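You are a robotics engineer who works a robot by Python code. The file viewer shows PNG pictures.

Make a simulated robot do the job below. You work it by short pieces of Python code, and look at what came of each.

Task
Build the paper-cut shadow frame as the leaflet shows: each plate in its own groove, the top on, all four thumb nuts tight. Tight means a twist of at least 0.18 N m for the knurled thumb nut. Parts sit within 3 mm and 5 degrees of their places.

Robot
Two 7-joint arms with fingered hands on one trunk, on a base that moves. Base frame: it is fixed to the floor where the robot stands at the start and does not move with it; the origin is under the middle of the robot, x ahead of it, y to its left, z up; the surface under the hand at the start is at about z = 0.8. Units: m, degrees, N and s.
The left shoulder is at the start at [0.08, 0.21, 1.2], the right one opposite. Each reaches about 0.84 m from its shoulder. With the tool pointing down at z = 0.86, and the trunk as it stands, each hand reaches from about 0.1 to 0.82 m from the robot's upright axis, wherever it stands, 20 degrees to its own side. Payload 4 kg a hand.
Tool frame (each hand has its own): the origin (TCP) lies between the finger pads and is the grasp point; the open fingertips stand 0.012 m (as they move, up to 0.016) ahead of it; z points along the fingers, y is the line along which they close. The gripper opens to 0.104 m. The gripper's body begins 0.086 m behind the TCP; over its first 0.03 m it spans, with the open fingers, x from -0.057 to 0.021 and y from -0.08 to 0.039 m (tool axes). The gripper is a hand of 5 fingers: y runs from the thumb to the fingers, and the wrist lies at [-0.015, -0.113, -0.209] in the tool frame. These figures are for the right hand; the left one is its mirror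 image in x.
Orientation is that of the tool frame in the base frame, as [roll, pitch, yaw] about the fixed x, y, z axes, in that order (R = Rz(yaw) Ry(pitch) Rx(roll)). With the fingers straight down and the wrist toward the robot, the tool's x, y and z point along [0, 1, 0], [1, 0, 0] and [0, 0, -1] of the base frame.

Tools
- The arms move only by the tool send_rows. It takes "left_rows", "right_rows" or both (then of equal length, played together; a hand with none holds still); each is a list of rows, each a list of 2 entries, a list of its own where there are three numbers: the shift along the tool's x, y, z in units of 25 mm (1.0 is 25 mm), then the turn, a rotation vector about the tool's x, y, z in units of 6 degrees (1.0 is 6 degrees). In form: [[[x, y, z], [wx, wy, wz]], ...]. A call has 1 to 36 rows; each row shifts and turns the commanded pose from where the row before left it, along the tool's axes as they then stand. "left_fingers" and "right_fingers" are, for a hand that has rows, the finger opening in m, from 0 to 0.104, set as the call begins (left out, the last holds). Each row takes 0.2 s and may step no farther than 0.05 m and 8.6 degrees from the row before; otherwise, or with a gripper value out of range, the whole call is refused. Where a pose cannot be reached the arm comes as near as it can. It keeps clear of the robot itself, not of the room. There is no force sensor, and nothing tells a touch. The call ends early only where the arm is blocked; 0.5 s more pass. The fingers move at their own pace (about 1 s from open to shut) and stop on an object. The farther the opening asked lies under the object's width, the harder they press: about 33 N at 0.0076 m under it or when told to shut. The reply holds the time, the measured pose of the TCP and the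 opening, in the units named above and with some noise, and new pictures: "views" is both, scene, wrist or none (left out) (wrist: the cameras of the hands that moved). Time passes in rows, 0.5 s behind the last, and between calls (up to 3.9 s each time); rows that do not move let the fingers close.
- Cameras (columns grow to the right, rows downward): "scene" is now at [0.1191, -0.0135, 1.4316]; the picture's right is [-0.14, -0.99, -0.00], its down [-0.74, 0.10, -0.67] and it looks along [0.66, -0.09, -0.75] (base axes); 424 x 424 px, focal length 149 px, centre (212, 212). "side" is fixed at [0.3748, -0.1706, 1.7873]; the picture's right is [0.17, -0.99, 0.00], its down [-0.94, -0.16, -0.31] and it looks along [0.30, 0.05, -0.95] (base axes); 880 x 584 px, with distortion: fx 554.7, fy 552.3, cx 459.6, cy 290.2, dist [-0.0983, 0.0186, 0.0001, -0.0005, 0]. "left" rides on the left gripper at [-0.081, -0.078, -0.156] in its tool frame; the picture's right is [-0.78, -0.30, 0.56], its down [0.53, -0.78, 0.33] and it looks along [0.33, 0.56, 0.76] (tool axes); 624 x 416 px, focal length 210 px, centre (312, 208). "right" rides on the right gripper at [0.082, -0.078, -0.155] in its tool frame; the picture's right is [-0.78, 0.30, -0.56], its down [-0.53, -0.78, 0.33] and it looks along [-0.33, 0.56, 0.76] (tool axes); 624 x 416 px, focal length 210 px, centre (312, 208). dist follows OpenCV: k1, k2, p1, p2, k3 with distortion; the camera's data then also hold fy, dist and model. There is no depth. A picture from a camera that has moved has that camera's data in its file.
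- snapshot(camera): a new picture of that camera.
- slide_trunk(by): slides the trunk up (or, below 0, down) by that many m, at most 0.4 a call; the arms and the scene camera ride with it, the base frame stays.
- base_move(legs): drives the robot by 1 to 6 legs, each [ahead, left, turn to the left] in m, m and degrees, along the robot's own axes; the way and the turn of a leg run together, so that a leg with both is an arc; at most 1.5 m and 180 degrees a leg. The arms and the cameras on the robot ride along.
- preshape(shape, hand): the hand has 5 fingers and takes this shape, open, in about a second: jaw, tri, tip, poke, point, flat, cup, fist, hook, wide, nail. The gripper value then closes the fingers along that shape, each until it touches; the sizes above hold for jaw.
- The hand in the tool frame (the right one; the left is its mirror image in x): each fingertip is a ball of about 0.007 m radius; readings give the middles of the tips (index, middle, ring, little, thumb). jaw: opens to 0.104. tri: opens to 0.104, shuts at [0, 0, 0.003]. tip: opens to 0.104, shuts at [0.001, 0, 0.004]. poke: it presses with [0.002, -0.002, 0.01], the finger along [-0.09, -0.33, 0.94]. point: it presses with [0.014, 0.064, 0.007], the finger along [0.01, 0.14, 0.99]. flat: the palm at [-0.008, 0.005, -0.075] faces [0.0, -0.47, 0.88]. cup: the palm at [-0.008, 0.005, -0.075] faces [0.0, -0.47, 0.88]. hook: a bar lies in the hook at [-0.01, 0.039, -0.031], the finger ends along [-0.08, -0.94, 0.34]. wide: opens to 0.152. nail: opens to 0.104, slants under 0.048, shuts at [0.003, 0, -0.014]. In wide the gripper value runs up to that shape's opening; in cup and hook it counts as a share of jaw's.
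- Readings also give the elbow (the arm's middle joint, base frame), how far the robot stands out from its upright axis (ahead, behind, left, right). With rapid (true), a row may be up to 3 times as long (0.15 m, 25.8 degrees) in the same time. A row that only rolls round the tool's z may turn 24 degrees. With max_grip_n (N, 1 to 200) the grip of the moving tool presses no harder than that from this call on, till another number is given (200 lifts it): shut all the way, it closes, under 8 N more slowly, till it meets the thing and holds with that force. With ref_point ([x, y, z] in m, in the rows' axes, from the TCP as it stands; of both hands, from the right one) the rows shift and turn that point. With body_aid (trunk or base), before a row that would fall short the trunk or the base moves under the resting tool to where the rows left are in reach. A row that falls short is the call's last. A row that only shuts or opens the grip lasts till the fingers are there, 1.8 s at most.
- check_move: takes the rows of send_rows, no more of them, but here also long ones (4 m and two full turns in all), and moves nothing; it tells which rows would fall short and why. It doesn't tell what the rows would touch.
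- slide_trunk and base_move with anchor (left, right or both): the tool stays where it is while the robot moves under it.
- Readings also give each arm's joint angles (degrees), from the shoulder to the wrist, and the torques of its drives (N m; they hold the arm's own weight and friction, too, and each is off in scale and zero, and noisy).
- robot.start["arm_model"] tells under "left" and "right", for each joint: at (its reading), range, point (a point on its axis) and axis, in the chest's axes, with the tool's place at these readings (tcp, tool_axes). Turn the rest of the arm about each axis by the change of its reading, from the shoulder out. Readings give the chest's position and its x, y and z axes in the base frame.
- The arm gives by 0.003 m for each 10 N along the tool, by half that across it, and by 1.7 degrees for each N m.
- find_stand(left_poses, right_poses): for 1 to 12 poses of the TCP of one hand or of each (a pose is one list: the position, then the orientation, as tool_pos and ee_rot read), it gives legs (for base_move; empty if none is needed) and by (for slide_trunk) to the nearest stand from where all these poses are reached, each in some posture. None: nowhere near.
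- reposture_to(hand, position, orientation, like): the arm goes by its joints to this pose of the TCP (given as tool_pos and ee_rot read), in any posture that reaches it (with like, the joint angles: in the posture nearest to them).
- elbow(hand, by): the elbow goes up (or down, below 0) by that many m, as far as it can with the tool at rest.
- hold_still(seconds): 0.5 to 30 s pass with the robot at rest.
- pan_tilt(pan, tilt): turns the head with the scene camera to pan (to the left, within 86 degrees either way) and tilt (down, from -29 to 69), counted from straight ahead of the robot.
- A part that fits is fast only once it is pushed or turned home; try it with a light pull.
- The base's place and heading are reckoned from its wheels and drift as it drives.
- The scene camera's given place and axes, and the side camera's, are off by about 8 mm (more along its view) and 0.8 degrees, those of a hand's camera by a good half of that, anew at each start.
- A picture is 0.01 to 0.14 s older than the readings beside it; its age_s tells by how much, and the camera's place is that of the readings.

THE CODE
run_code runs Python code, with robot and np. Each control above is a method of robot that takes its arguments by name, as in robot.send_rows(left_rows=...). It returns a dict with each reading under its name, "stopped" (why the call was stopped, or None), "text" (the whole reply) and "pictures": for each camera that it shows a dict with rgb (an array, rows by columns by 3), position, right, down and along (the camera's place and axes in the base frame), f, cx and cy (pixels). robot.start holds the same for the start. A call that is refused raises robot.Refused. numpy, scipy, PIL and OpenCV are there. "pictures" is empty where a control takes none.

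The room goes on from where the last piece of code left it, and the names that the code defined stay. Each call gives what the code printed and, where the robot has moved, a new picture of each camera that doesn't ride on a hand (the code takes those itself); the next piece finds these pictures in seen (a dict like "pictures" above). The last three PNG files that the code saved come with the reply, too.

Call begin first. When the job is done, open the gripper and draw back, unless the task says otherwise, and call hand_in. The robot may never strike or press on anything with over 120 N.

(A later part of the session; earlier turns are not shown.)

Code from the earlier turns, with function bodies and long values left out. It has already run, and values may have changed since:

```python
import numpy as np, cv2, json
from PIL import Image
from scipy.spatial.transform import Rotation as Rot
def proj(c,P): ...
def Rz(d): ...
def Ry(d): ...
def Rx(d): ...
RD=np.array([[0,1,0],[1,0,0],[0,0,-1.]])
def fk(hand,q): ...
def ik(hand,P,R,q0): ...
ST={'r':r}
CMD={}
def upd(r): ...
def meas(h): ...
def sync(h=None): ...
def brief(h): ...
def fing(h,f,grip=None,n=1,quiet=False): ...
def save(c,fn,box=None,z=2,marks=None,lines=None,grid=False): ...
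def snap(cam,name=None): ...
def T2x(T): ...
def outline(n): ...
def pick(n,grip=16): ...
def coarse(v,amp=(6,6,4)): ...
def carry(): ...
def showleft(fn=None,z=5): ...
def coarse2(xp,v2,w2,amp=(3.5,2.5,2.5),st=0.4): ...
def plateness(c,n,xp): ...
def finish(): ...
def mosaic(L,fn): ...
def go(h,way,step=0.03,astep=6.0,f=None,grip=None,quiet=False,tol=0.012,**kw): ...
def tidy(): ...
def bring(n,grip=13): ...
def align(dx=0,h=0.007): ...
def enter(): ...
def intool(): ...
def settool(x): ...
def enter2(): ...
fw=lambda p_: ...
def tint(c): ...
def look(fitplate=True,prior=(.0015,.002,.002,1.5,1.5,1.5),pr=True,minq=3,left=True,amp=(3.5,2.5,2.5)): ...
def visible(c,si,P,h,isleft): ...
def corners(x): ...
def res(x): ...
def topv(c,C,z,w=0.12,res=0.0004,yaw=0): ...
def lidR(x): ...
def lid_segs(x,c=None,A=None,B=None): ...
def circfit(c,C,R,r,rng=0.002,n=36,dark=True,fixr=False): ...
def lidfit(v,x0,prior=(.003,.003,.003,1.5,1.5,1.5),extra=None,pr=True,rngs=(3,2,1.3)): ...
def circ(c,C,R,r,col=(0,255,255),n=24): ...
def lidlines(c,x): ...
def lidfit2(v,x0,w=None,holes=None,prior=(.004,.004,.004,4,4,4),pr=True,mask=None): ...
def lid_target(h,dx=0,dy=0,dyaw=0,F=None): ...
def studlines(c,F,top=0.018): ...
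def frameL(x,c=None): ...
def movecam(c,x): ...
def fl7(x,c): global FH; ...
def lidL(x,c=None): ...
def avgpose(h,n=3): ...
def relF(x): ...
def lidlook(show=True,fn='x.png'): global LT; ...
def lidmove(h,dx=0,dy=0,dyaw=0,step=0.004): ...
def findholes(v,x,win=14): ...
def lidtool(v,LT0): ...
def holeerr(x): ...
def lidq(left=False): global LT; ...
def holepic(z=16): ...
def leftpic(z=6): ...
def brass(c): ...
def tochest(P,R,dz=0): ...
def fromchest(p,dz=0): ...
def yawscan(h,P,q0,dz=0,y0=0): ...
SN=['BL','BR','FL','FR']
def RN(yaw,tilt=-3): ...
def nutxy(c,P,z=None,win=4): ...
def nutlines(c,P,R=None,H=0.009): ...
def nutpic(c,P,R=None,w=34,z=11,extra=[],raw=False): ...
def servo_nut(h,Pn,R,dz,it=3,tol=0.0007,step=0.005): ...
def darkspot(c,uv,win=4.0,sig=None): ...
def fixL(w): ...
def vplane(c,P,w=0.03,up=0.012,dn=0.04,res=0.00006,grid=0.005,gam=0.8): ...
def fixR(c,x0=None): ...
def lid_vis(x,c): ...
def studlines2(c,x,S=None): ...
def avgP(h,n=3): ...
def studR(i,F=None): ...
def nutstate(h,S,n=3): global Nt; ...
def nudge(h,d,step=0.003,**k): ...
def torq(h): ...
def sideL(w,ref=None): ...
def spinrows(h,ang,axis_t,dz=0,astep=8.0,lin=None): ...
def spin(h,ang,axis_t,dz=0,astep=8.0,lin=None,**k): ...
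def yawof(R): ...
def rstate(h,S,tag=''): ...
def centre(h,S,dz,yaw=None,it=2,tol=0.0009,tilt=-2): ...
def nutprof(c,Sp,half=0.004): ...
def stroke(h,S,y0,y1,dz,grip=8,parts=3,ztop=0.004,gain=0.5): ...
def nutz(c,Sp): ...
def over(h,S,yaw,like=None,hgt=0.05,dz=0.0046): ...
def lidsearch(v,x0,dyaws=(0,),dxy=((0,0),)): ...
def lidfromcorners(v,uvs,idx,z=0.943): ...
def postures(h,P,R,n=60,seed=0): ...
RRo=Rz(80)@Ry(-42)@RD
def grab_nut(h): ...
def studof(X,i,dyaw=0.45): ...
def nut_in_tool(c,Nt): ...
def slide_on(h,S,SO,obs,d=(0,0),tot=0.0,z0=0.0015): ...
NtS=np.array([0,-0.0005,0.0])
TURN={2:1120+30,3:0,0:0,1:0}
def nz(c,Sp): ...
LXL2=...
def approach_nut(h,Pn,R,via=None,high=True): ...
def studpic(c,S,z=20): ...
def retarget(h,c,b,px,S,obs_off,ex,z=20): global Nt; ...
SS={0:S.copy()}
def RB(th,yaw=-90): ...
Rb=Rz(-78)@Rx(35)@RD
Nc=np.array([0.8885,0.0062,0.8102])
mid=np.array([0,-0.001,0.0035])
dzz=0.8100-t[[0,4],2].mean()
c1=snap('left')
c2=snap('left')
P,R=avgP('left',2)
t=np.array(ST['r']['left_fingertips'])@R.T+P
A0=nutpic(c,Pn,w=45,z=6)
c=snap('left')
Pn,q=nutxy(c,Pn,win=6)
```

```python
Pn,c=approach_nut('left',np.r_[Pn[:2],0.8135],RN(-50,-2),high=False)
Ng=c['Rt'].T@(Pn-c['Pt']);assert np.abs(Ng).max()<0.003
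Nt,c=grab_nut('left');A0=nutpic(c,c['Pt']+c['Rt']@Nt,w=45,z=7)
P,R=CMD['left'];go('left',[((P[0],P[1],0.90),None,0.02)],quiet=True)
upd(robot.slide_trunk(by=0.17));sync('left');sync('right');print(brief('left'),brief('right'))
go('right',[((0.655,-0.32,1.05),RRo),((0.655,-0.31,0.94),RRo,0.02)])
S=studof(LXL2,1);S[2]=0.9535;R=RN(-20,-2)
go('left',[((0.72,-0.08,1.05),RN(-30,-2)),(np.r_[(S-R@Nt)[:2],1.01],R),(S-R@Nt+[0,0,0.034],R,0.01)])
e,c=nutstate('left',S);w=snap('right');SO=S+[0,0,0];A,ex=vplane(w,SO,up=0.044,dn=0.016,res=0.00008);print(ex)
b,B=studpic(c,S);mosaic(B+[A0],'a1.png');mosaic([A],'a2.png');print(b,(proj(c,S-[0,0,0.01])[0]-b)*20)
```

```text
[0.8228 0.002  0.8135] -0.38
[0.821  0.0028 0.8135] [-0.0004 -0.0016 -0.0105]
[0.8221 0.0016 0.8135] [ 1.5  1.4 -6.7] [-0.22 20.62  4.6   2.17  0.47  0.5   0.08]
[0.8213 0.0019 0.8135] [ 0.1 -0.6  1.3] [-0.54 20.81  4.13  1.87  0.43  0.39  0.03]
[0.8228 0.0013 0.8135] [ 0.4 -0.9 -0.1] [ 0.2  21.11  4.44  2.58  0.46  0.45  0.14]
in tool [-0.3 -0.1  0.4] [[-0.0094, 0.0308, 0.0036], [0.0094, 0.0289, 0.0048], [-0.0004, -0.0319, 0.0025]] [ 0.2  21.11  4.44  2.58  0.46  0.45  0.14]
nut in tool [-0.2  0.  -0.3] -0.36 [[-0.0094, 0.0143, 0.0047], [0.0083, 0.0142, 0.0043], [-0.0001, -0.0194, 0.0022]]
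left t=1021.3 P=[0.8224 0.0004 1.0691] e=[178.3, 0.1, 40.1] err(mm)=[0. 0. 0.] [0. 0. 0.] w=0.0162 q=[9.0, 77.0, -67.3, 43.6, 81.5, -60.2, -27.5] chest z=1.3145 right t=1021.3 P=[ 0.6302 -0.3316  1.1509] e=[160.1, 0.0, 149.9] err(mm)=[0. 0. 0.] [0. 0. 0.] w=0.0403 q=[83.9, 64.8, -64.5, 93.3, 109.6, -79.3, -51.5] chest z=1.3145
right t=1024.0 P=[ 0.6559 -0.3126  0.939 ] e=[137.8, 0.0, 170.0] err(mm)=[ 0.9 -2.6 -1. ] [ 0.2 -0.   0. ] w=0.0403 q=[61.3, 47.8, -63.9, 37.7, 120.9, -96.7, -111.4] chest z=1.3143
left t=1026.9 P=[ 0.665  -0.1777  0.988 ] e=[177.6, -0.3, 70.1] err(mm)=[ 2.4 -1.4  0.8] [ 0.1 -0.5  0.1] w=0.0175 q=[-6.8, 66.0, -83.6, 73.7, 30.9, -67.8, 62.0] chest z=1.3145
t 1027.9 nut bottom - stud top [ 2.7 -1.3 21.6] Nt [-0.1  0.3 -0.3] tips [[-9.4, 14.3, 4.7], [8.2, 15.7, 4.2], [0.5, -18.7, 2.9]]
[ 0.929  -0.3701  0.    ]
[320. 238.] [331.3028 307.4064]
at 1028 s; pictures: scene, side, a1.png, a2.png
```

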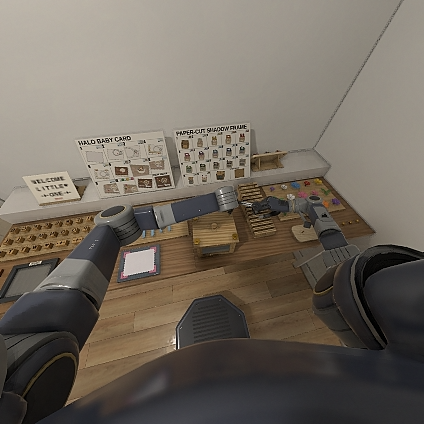

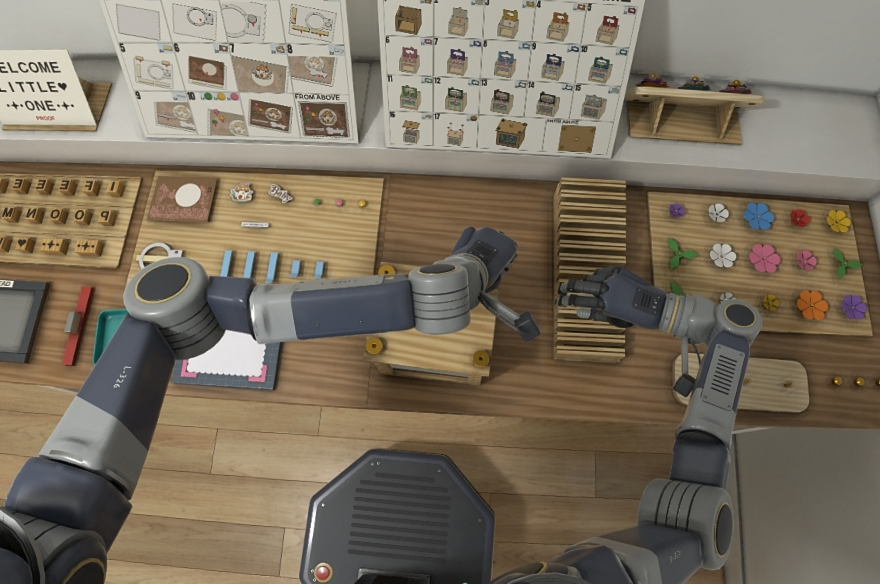

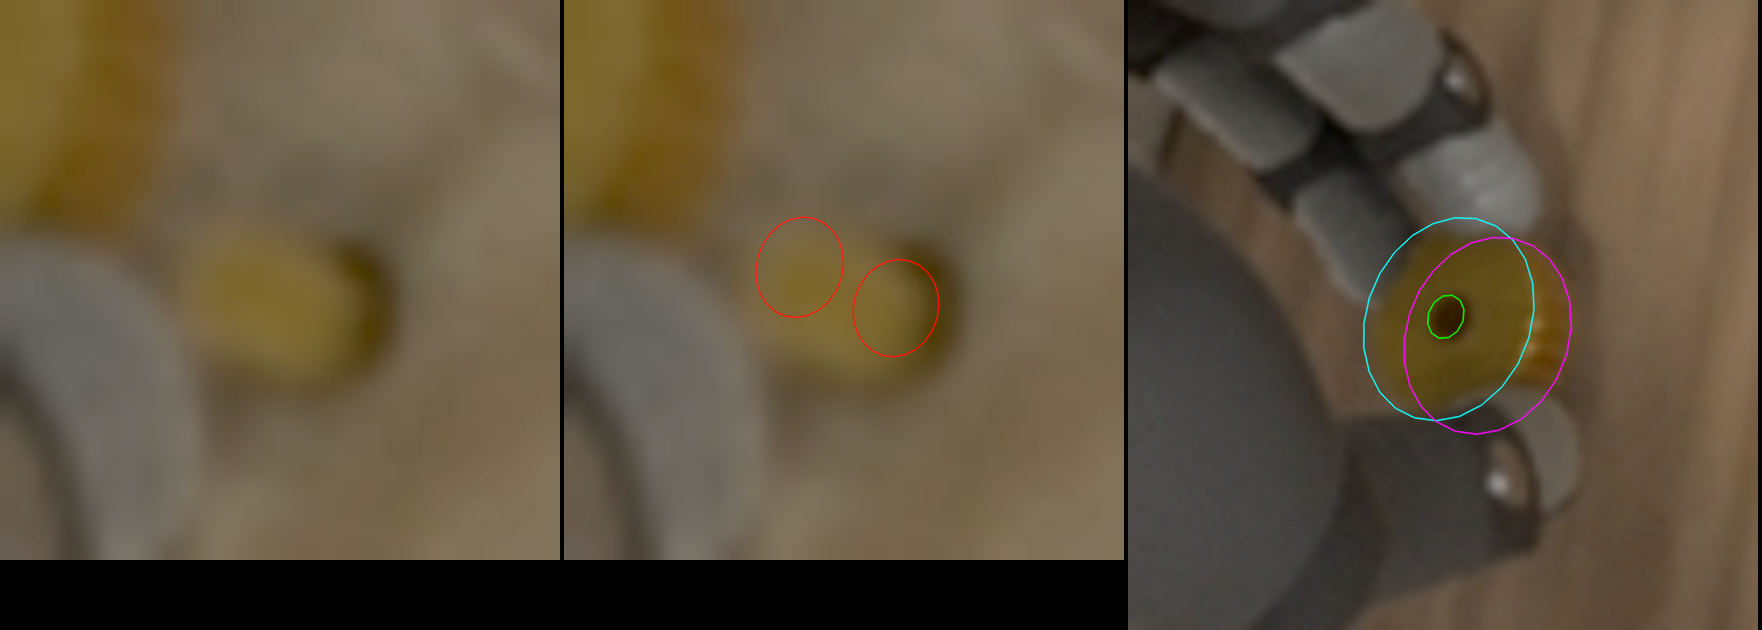

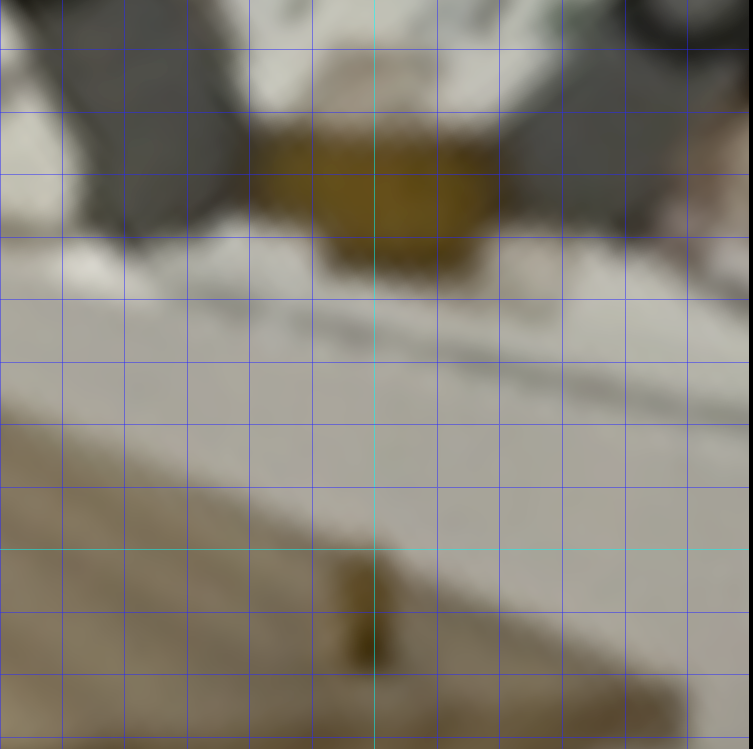

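```python
d=retarget('left',c,b,(318,326),S,0.00265,ex)
nudge('left',-d+[0,0,0.0035],0.005);e,c=nutstate('left',S)
A,ex=vplane(snap('right'),SO,up=0.028,dn=0.016,res=0.00007);mosaic([A],'x.png')
```

```text
own [ 2.9 -2.3] along ex 3.5 obs 2.65
t 1028.9 nut bottom - stud top [ 2.8 -1.1 21.8] Nt [-0.   0.3 -0.3] tips [[-9.4, 14.3, 4.7], [8.2, 15.7, 4.2], [0.5, -18.7, 2.9]]
S [ 0.663  -0.1755  0.9535] offset [ 2.3 -2. ]
t 1031.2 nut bottom - stud top [-0.3  0.8  3.2] Nt [-0.2  0.2 -0.3] tips [[-9.4, 14.3, 4.7], [8.2, 14.3, 3.5], [-1.2, -18.7, 3.1]]
at 1031 s; pictures: scene, side, x.png
```

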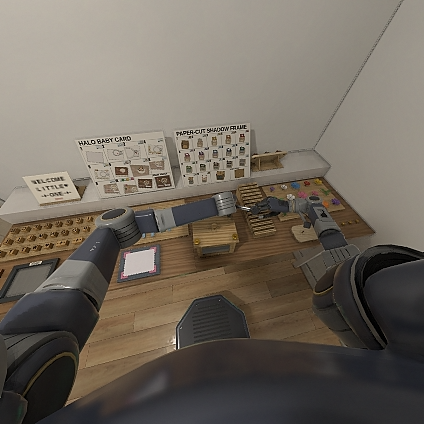

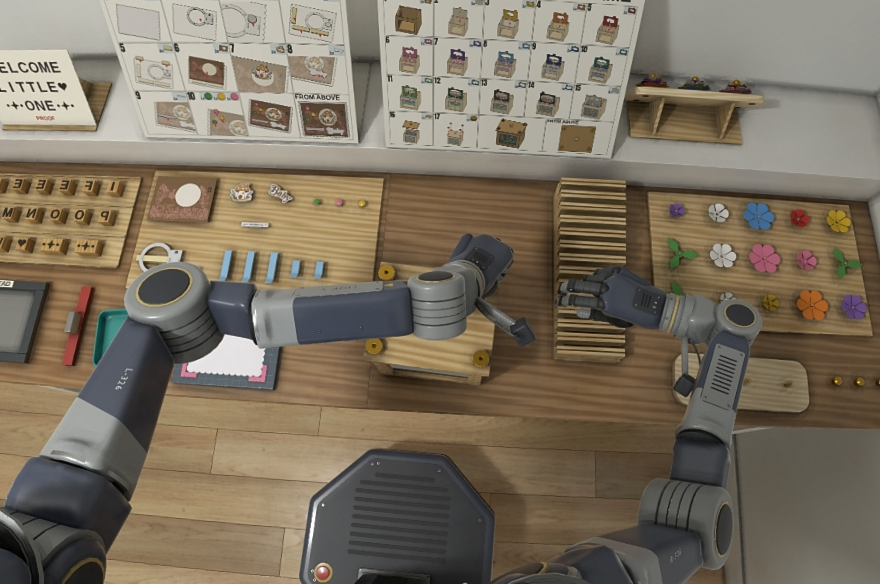

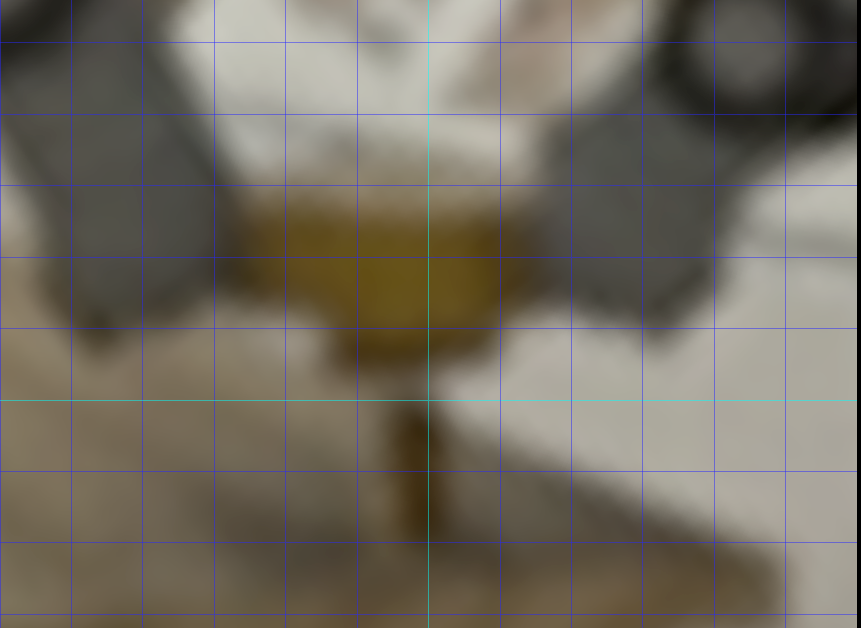

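```python
e=slide_on('left',S,SO,'right',(0.0002,-0.0005),z0=0.003)
```

```text
t 1032.9 nut bottom - stud top [ 0.3 -0.6 -2.6] Nt [ 0.1  0.2 -0.3] tips [[-9.4, 14.3, 4.7], [8.2, 14.3, 3.5], [-0.1, -19.1, 3.2]]
[-0.15  0.32  0.07  0.13 -0.04  0.04  0.04]
t 1034.6 nut bottom - stud top [-0.3  0.2 -6.1] Nt [ 0.6  0.6 -0.3] tips [[-9.4, 14.3, 4.7], [8.5, 15.0, 3.7], [-0.1, -19.1, 3.2]]
[-0.37 -2.02 -1.17 -0.2   0.49 -0.2  -0.03]
at 1035 s; pictures: scene, side, x.png
```

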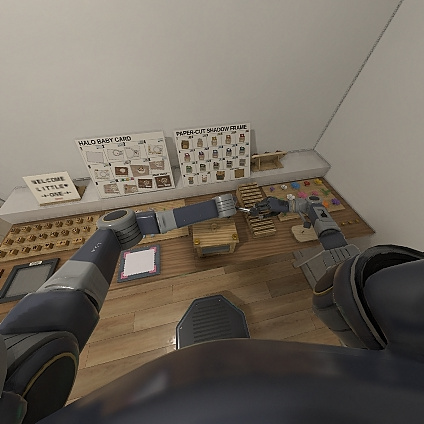

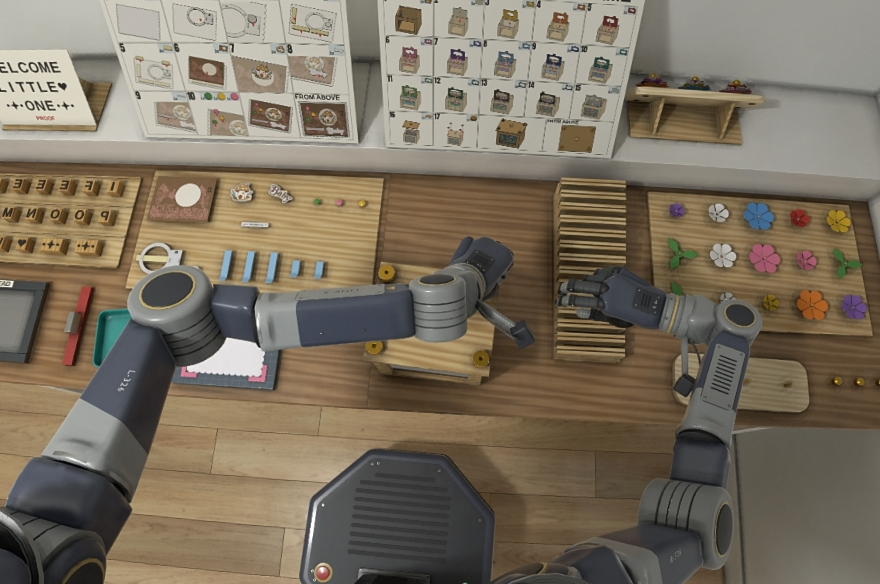

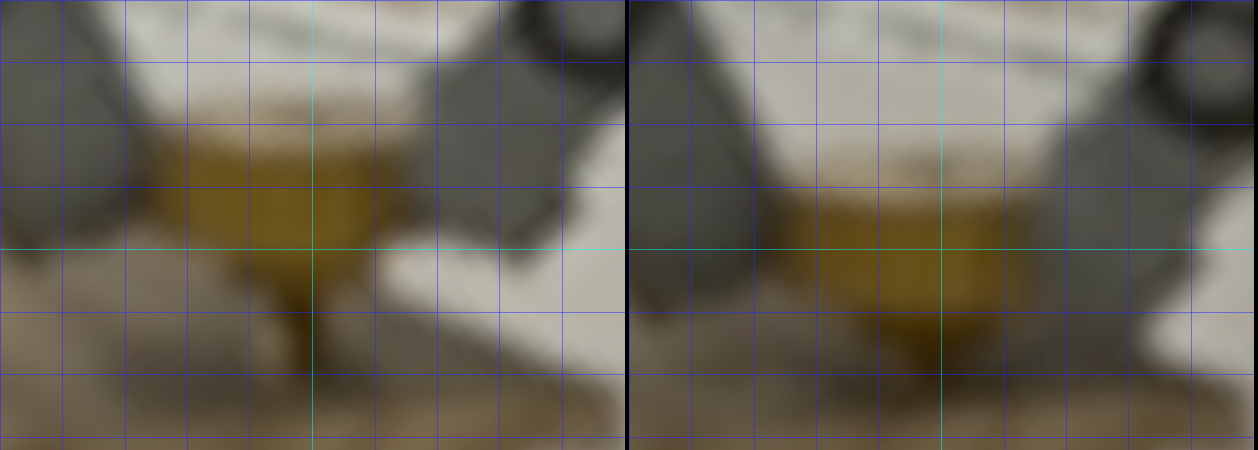

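```python
nudge('left',[0,0,0.0005]);P,R=avgP('left',2);S[:2]=(P+R@Nt)[:2];print(S)
for k in range(2): spin('left',-28,Nt,astep=6,dz=0.0001);rstate('left',S,'turn')
TURN[1]+=56;SS[1]=S.copy()
def jac(h,q,Pb):
    p,R,_=fk(h,q);A=np.array(ST['r']['chest axes']).T;Rm=meas(h)[1];pt=R.T@(A.T@(Pb-meas(h)[0]));J=[]
    for i in range(7):
        d=np.zeros(7);d[i]=0.01;p2,R2,_=fk(h,q+d);J.append(np.r_[A@(p2+R2@pt-p-R@pt),A@Rot.from_matrix(R2@R.T).as_rotvec()]/np.radians(0.01))
    return np.array(J)
SIGT=np.array([0.25,0.35,0.25,0.25,0.07,0.07,0.04])
def wrench(h,dT,Pb):
    """force and moment that the hand puts on the thing, about the point Pb, base axes"""
    J=jac(h,np.array(ST['r'][h+'_joint angles']),Pb);pri=np.diag([1/30]*3+[1/0.3,1/0.3,1/3])
    M=np.vstack([J/SIGT[:,None],pri]);w=np.linalg.lstsq(M,np.r_[dT/SIGT,np.zeros(6)],rcond=None)[0];return w,np.sqrt(np.diag(np.linalg.inv(M.T@M)))
def avgT(h,n=3):
    T=[torq(h)]
    for i in range(n-1): upd(robot.hold_still(seconds=0.5));T.append(torq(h))
    return np.mean(T,0),np.std(T,0)
Tg,sd=avgT('left',4);fing('left',0.040,n=1,quiet=True);To,sd2=avgT('left',4);print(sd.round(2),sd2.round(2),(Tg-To).round(2));print([a.round(2) for a in wrench('left',Tg-To,S)])
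nudge('left',[0,0,0.02],0.007);nudge('left',[0,0,0.04],0.02)
go('left',[((0.60,-0.02,1.05),RN(-25,0))],quiet=True);c=snap('left');w=snap('right')
LXL3=lidsearch(c,LXL2+[0,0.001,0.001,0,0,0],dyaws=(0,-1,1),dxy=((0,0),(0.002,0),(-0.002,0),(0,0.002)))
save(c,'a1.png',(250,60,600,380),z=3,lines=lidlines(c,LXL3));save(w,'a2.png',(160,90,320,220),z=8)
```

```text
[ 0.6626 -0.1757  0.9535]
turn yaw -47.8/-48.0 e [-1.2 -0.1  5.7] w 0.0179 tips [[-7.2, 13.5], [7.5, 15.3], [-1.6, -19.1]] q [0, 66, -89, 71, 50, -47, 26] T [-0.3  0.3  0.1]
turn yaw -75.7/-76.0 e [-2.3  1.   5.1] w 0.0182 tips [[-8.6, 13.7], [9.0, 14.6], [-1.6, -19.1]] q [0, 66, -85, 60, 84, -46, -28] T [0.07 0.27 0.09]
[0.14 0.21 0.07 0.2  0.02 0.03 0.03] [0.05 0.18 0.09 0.08 0.01 0.01 0.  ] [ 0.34 -1.04 -0.99 -0.52 -0.34 -0.26 -0.05]
[array([-0.11,  0.51, -2.72,  0.02, -0.17,  0.11]), array([0.99, 0.79, 0.7 , 0.17, 0.21, 0.14])]
lid [ 0.599  -0.0972  0.9434  2.3455 -0.2824 -0.2205] 53 66
at 1047 s; pictures: scene, side, a1.png, a2.png
```

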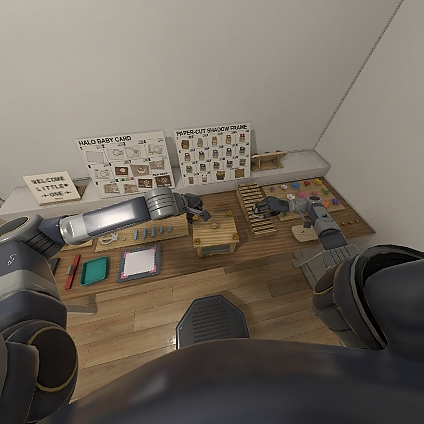

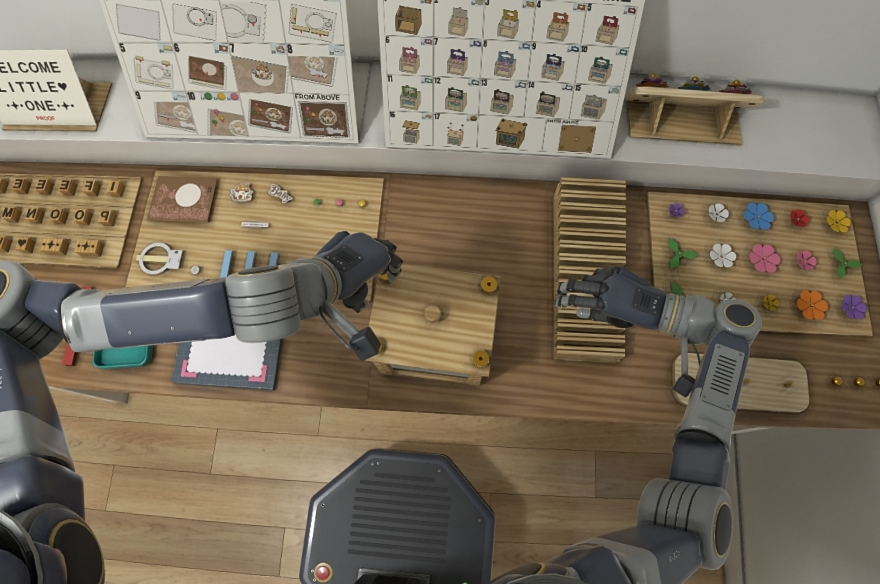

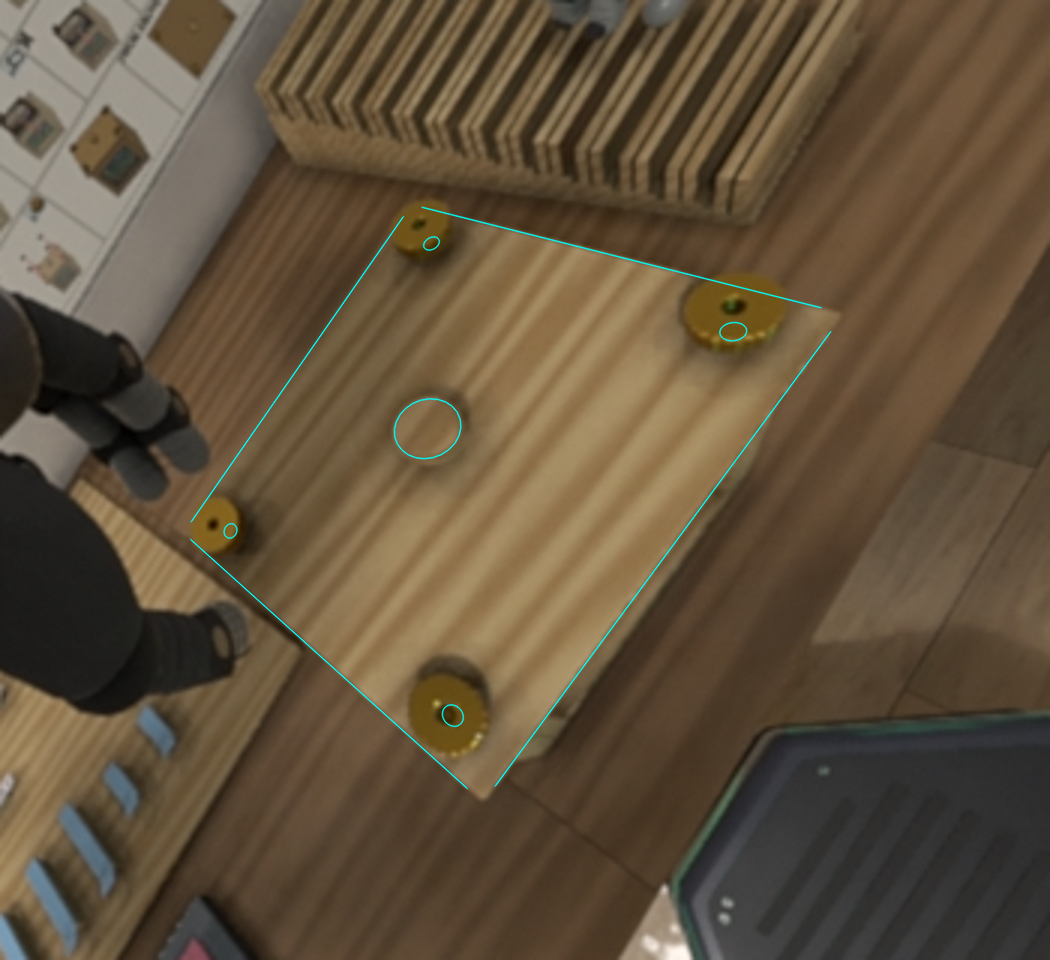

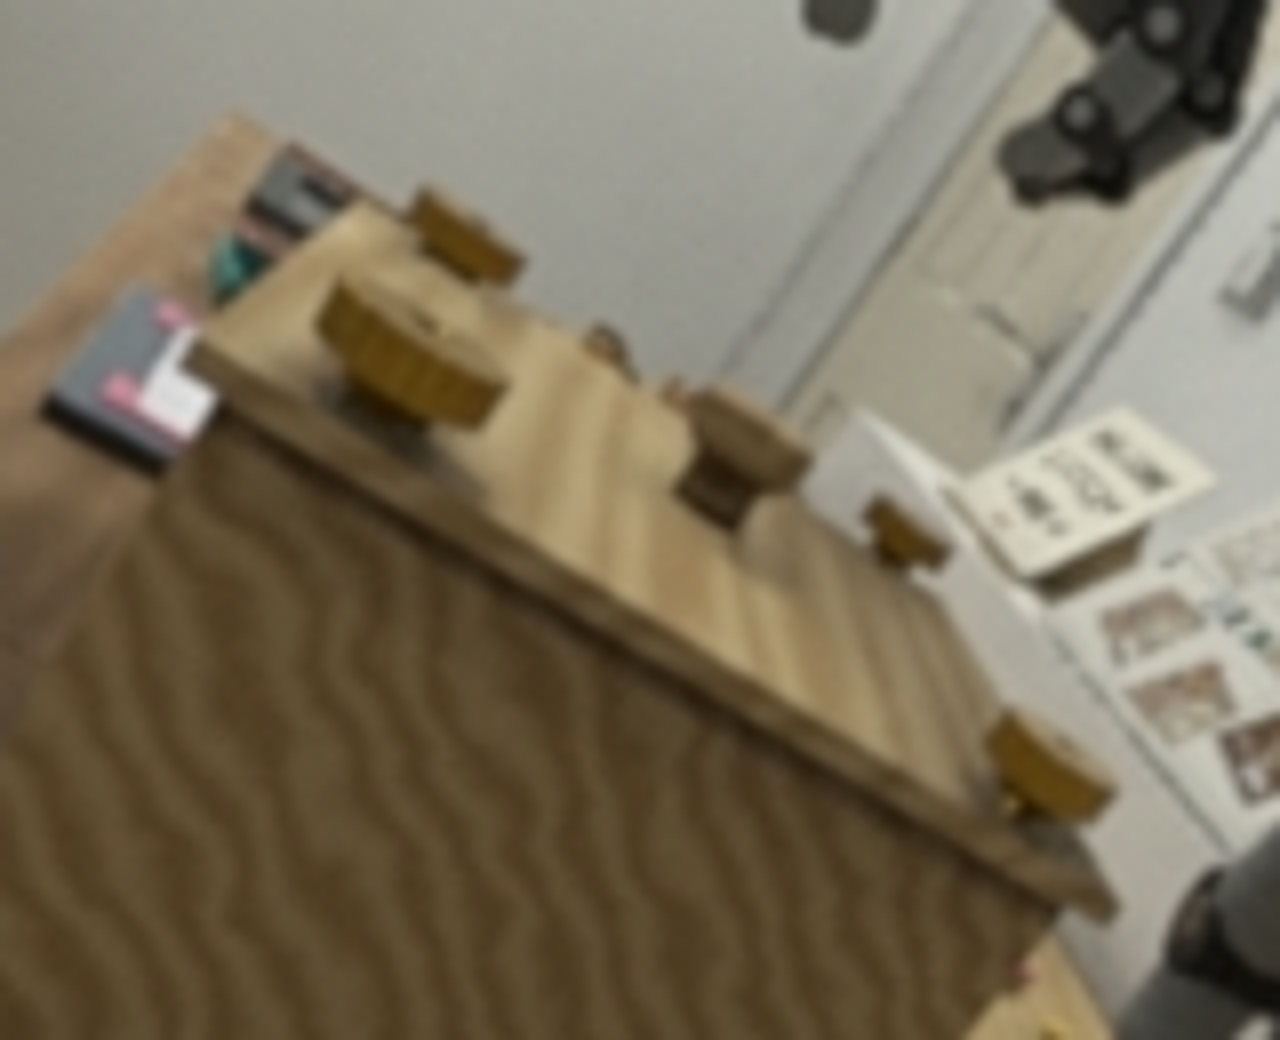

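```python
def wrench(h,dT,Pb,pm=0.08):
    J=jac(h,np.array(ST['r'][h+'_joint angles']),Pb);pri=np.diag([1/30]*3+[1/pm,1/pm,1/3])
    M=np.vstack([J/SIGT[:,None],pri]);w=np.linalg.lstsq(M,np.r_[dT/SIGT,np.zeros(6)],rcond=None)[0];return w,np.sqrt(np.diag(np.linalg.inv(M.T@M)))
HT0={}
def steady(h,X,R,force=12,y=0.083):
    sg=-1 if h=='right' else 1;Cn=np.array(X[:3])+Rz(X[3])@np.array([0,sg*y,0.0]);fing(h,0.06,n=2,quiet=True)
    tm=np.array(ST['r'][h+'_fingertips'])[:2].mean(0);P=Cn+[0,0,0.007]-R@tm;P0=CMD[h][0]
    go(h,[((P0[0],P0[1],max(P0[2],P[2]+0.05)),None),(P+[0,0,0.05],R,0.02),(P+[0,0,0.012],R,0.01)],quiet=True)
    Pm,Rm=avgP(h,2);nudge(h,P+[0,0,0.007]-Pm);HT0[h],_=avgT(h,3)
    for k in range(12):
        nudge(h,[0,0,-0.0015]);Pm,Rm=meas(h);w,_=wrench(h,torq(h)-HT0[h],Cn);t=np.array(ST['r'][h+'_fingertips'])[:2]@Rm.T+Pm
        print(k,'tips over top',((t[:,2]-Cn[2])*1000).round(1),'F',w[:3].round(1))
        if -w[2]>force: break
    return Cn
RH=Rz(85)@Ry(-40)@RD
CnR=steady('right',LXL3+[-0.0007,0.0007,-0.001,0,0,0],RH);print(brief('right'))
w=snap('right');c=snap('left');mosaic([save(w,None,(120,60,400,320),z=3.3),save(c,None,(330,60,580,300),z=3.3)],'x.png')
```

```text
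0 tips over top [12.3 11.6] F [-0.1  0.2 -0. ]
1 tips over top [11.3 10.6] F [-0.1  0.2 -0.1]
2 tips over top [10.   9.3] F [-0.2  0.1 -0.2]
3 tips over top [8.2 7.5] F [ 0.9 -0.2  0. ]
4 tips over top [6.9 6.7] F [-0.4  0.6 -1.6]
5 tips over top [6.6 7.1] F [-1.2  1.2 -3.2]
6 tips over top [5.6 6.1] F [-0.1  1.3 -5.4]
7 tips over top [5.7 6.7] F [-2.4  1.9 -8. ]
8 tips over top [5.5 6.6] F [ 0.1  1.1 -9.1]
9 tips over top [6.8 7.2] F [ -0.    2.5 -11.1]
10 tips over top [5.1 6.1] F [  0.3   1.6 -12.4]
right t=1059.6 P=[ 0.5971 -0.2094  0.9261] e=[139.0, 0.2, 175.0] err(mm)=[-2.1 -0.5  8. ] [ 1.  -0.3  0. ] w=0.0612 q=[71.4, 34.3, -73.0, 62.5, 111.9, -88.1, -103.8] chest z=1.3158
at 1060 s; pictures: scene, side, x.png
```

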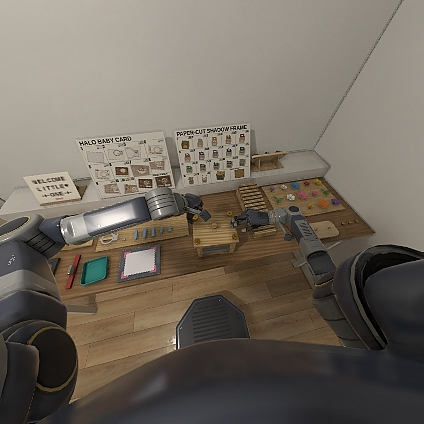

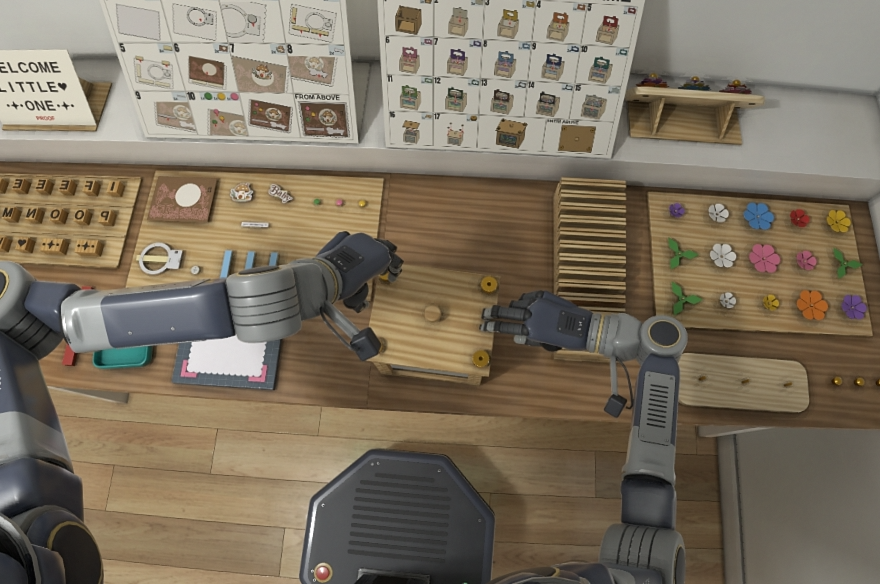

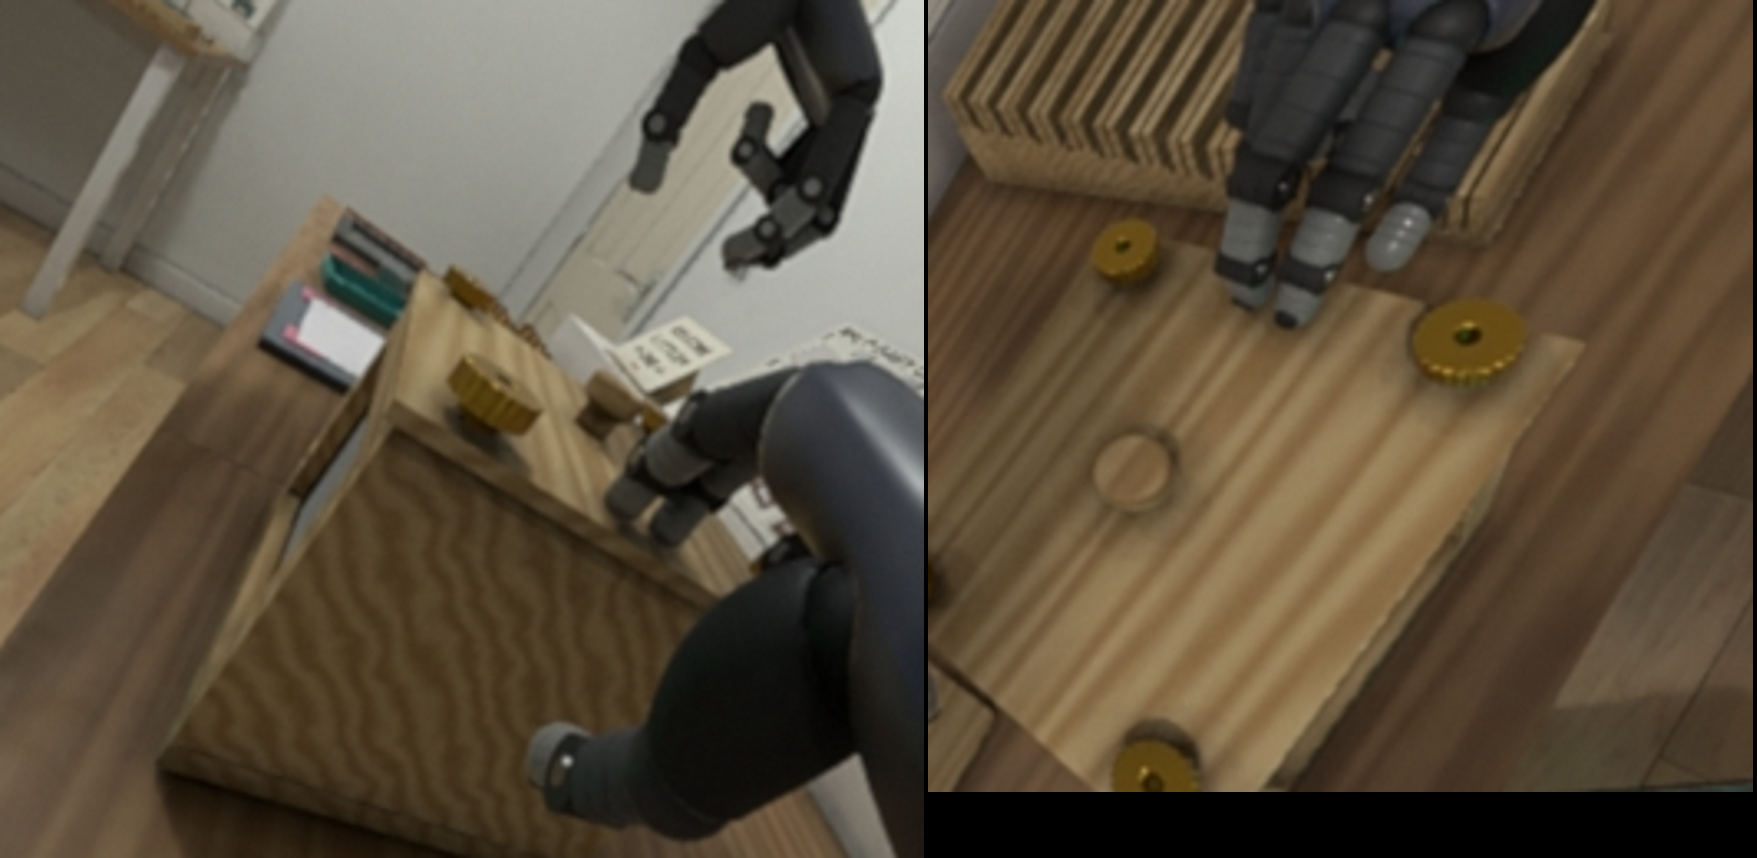

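```python
def stroke(h,i,y0,y1,dz,grip=8,parts=3,ztop=0.004,gain=0.5,navg=2):
    S=SS[i];a=y0-yawof(CMD[h][1])
    if abs(a)>1: spin(h,a,NtS,dz=0.0006,astep=8.2)
    centre(h,S,dz+0.0003,yaw=y0,it=1)
    c=snap(h);Pn,q=nutxy(c,S+[0,0,ztop-0.0012]);off=(Pn-S)[:2]
    if q<-0.1: S[:2]+=gain*np.clip(off,-0.003,0.003)
    centre(h,S,dz+0.0003,yaw=y0,it=1)
    fing(h,0.0,grip=grip,n=1,quiet=True);Ts=[];es=[];e=np.zeros(3)
    for k in range(parts):
        spin(h,(y1-y0)/parts,NtS,dz=-0.0005/parts,astep=7.0,lin=-0.4*e);P,R=meas(h);Ts.append(torq(h)[6])
        e=P+R@NtS-S-[0,0,dz];es.append((e*1000).round(1).tolist())
    t=np.array(ST['r'][h+'_fingertips'])[[0,1,4]]*1000;Tg,_=avgT(h,navg)
    fing(h,0.040,n=1,quiet=True);To,_=avgT(h,navg);w,sd=wrench(h,Tg-To,S+[0,0,0.0]);TURN[i]+=y0-y1
    o='left' if h=='right' else 'right';wo=wrench(o,torq(o)-HT0[o],meas(o)[0])[0][:3].round(0) if o in HT0 else None
    print('t',ST['r']['time'],'turn',TURN[i],'seen',(off*1000).round(1),'e',es[-1],'T7',np.round(Ts,2),'dT7 %.2f'%(Tg-To)[6],'F',w[:3].round(1),'Mz %.2f±%.2f'%(w[5],sd[5]),'tips',t[:,:2].round(0).astype(int).tolist(),'q2',ST['r'][h+'_joint angles'][1],'hold',wo)
    return w[5],Ts
NtS=np.array([0,-0.0005,0.0])
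for i in (0,1,2,3):
    Pn,q=nutxy(c,studof(LXL3,i)+[0,0,0.002 if i==2 else 0.0042]);print(SN[i],Pn.round(4),round(float(q),2),SS.get(i))
    if i in (2,3): SS[i]=np.r_[Pn[:2],0.9535]
over('left',SS[0],15)
for k in range(5): stroke('left',0,15,-100,0.0044,ztop=0.005-0.0003*k)
```

```text
BL [ 0.6553 -0.0115  0.9576] -0.22 [ 0.6553 -0.0117  0.9535]
BR [ 0.6635 -0.1754  0.9576] -0.15 [ 0.6626 -0.1757  0.9535]
FL [ 0.5351 -0.0174  0.9554] -0.25 None
FR [ 0.5431 -0.1809  0.9576] -0.34 None
t 1074.2 turn 314 seen [0.2 1.2] e [-0.5, -0.1, -0.1] T7 [ 0.09 -0.1  -0.16] dT7 -0.23 F [4.4 2.  1. ] Mz -0.13±0.07 tips [[-10, 14], [8, 13], [-1, -18]] q2 71.1 hold [ -1.  -2. -17.]
t 1087.7 turn 429 seen [0.  1.3] e [-0.4, -0.9, 0.2] T7 [ 0.06 -0.02 -0.05] dT7 -0.15 F [2.6 2.  0.4] Mz -0.10±0.06 tips [[-8, 13], [9, 15], [-1, -20]] q2 72.5 hold [ -2.  -1. -17.]
t 1101.1 turn 544 seen [-0.1 -0.1] e [0.1, -0.3, -1.0] T7 [-0.04  0.06  0.07] dT7 0.01 F [-1.1  3.1 -0.9] Mz -0.02±0.06 tips [[-10, 16], [9, 12], [-1, -18]] q2 74.3 hold [ -2.  -1. -17.]
t 1115.1 turn 659 seen [-0.3 -0.8] e [0.9, -2.0, 1.7] T7 [0.13 0.1  0.08] dT7 0.03 F [-1.6  1.9 -1. ] Mz -0.00±0.06 tips [[-9, 14], [7, 12], [2, -19]] q2 73.2 hold [ -0.  -1. -17.]
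t 1128.3 turn 774 seen [-0.1 -0.3] e [-2.0, 0.7, -0.1] T7 [-0.04 -0.14 -0.12] dT7 -0.23 F [ 3.7  2.4 -0.8] Mz -0.14±0.06 tips [[-10, 13], [9, 16], [1, -18]] q2 74.0 hold [ -2.  -1. -17.]
at 1128 s; pictures: scene, side
```

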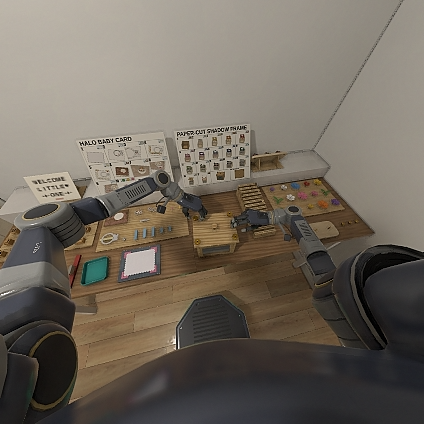

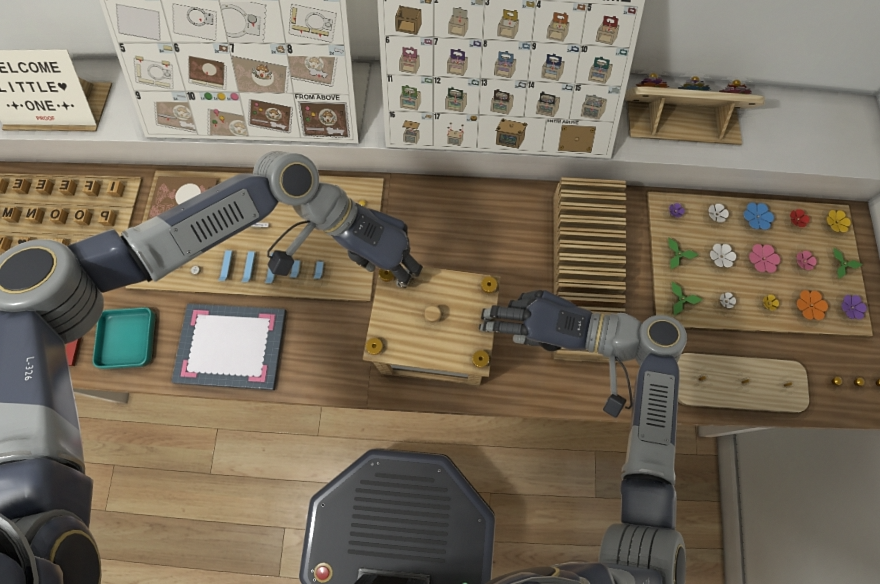

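```python
for k in range(5): stroke('left',0,15,-100,0.004,ztop=max(0.003,0.0036-0.0003*k))
w=snap('right');save(w,'a1.png',(240,120,360,230),z=8)
```

```text
t 1142.4 turn 889 seen [0.5 0.9] e [-0.9, -0.3, 1.3] T7 [0.12 0.11 0.17] dT7 0.07 F [-1.   1.7 -1.3] Mz 0.07±0.06 tips [[-10, 14], [8, 13], [1, -20]] q2 73.8 hold [ -0.  -0. -16.]
t 1155.0 turn 1004 seen [-0.2  0.1] e [-2.2, -1.9, 0.1] T7 [ 0.1  -0.13 -0.1 ] dT7 -0.18 F [2.7 1.4 1. ] Mz -0.14±0.06 tips [[-9, 13], [9, 15], [-2, -20]] q2 73.1 hold [ -1.  -1. -17.]
t 1168.1 turn 1119 seen [0.1 0.6] e [0.4, -0.9, -0.4] T7 [0.2  0.05 0.1 ] dT7 0.02 F [-1.   2.1  2.1] Mz -0.05±0.06 tips [[-8, 16], [9, 12], [-1, -18]] q2 74.1 hold [  0.  -1. -17.]
t 1181.6 turn 1234 seen [-1.1 -0.4] e [3.1, -0.5, -1.3] T7 [0.   0.08 0.26] dT7 0.12 F [-4.9  2.2 -1.3] Mz -0.02±0.06 tips [[-11, 14], [9, 6], [0, -17]] q2 73.5 hold [ -1.  -2. -17.]
t 1194.4 turn 1349 seen [-2.9  1.6] e [2.8, -1.1, -1.6] T7 [-0.2  -0.33 -0.01] dT7 -0.07 F [-0.1  3.3 -0.1] Mz -0.08±0.06 tips [[-11, 14], [9, 11], [5, -16]] q2 74.0 hold [ -0.  -2. -17.]
at 1194 s; pictures: scene, side, a1.png
```

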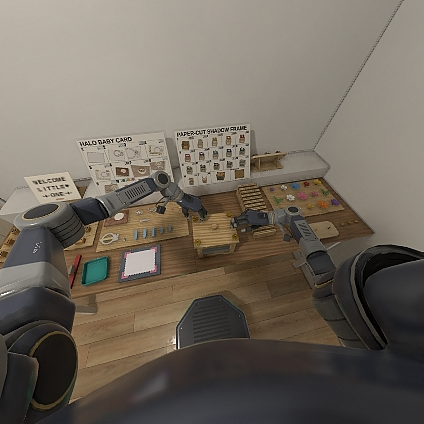

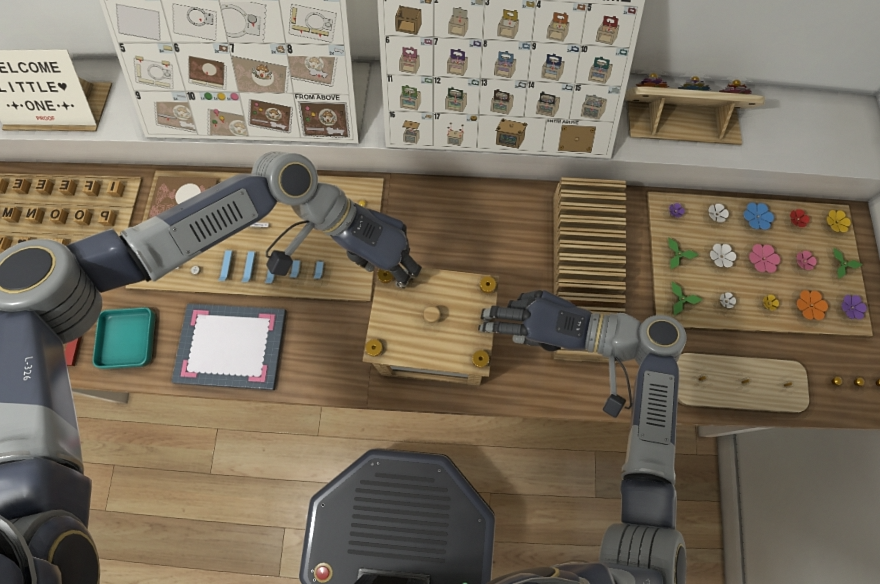

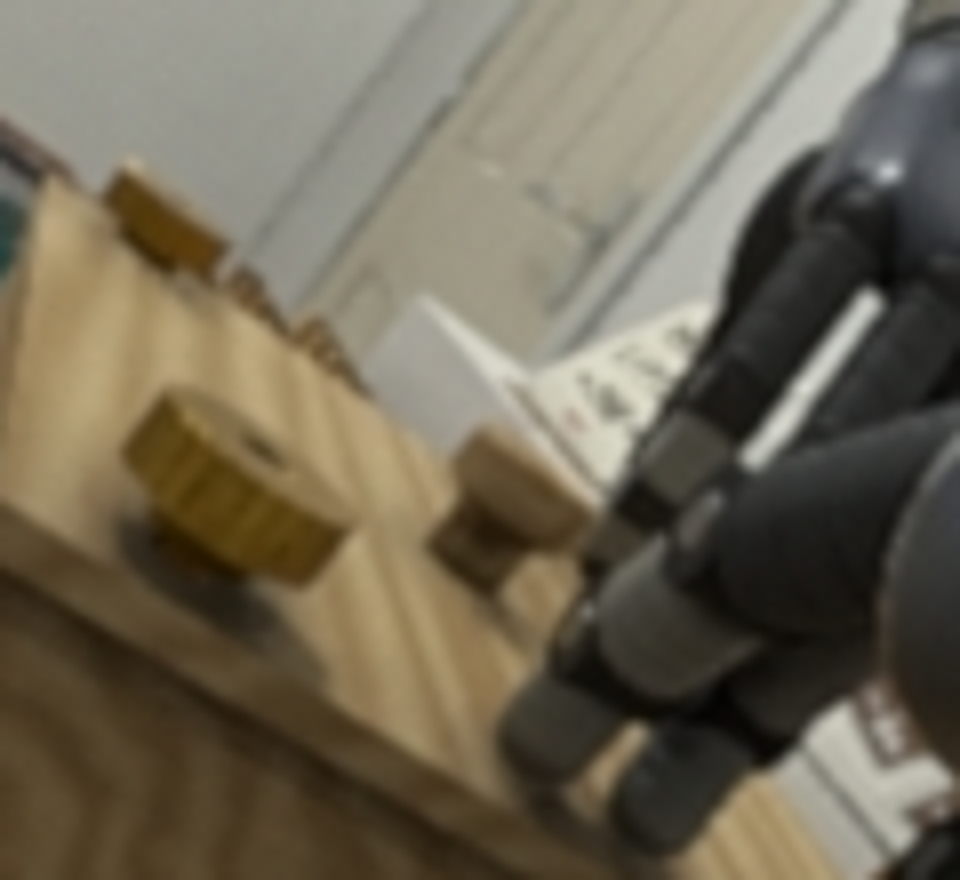

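```python
h='left';S=SS[0];spin(h,75,NtS,dz=0.0006,astep=8);centre(h,S,0.004,yaw=-25,it=2)
c=snap(h);Pn,q=nutxy(c,S+[0,0,0.0018]);print(Pn-S,q);Pn[2]+=0.0012
def polar(c,P,r0=0.008,r1=0.017,z=0,n=360):
    a=np.radians(np.arange(n)*360/n);r=np.arange(r0,r1,0.0001);Pw=P+np.stack([r[:,None]*np.cos(a),r[:,None]*np.sin(a),np.full((len(r),n),z)],-1)
    uv=proj(c,Pw.reshape(-1,3)).reshape(len(r),n,2).astype(np.float32)-0.5;return cv2.remap(c['rgb'],uv[...,0],uv[...,1],cv2.INTER_CUBIC)
def unroll(c,P,r=0.0127,n=720):
    a=np.radians(np.arange(n)*360/n);z=np.arange(0.002,-0.011,-0.0001);Pw=P+np.stack([np.tile(r*np.cos(a),(len(z),1)),np.tile(r*np.sin(a),(len(z),1)),np.tile(z[:,None],(1,n))],-1)
    uv=proj(c,Pw.reshape(-1,3)).reshape(len(z),n,2).astype(np.float32)-0.5;return cv2.remap(c['rgb'],uv[...,0],uv[...,1],cv2.INTER_CUBIC)
g=lambda A:np.clip(255*(A/255.)**0.7*1.2,0,255).astype(np.uint8)
A=g(cv2.resize(unroll(c,Pn),None,fx=2,fy=2));B=g(cv2.resize(polar(c,Pn,n=720),None,fx=2,fy=2))
Image.fromarray(np.vstack([A,B])).save('a1.png');mosaic([nutpic(c,Pn,w=30,z=14,raw=True),nutpic(c,Pn,w=30,z=14)],'a2.png')
```

```text
[ 0.0005 -0.0003  0.0018] -0.33671355
at 1198 s; pictures: scene, side, a1.png, a2.png
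```

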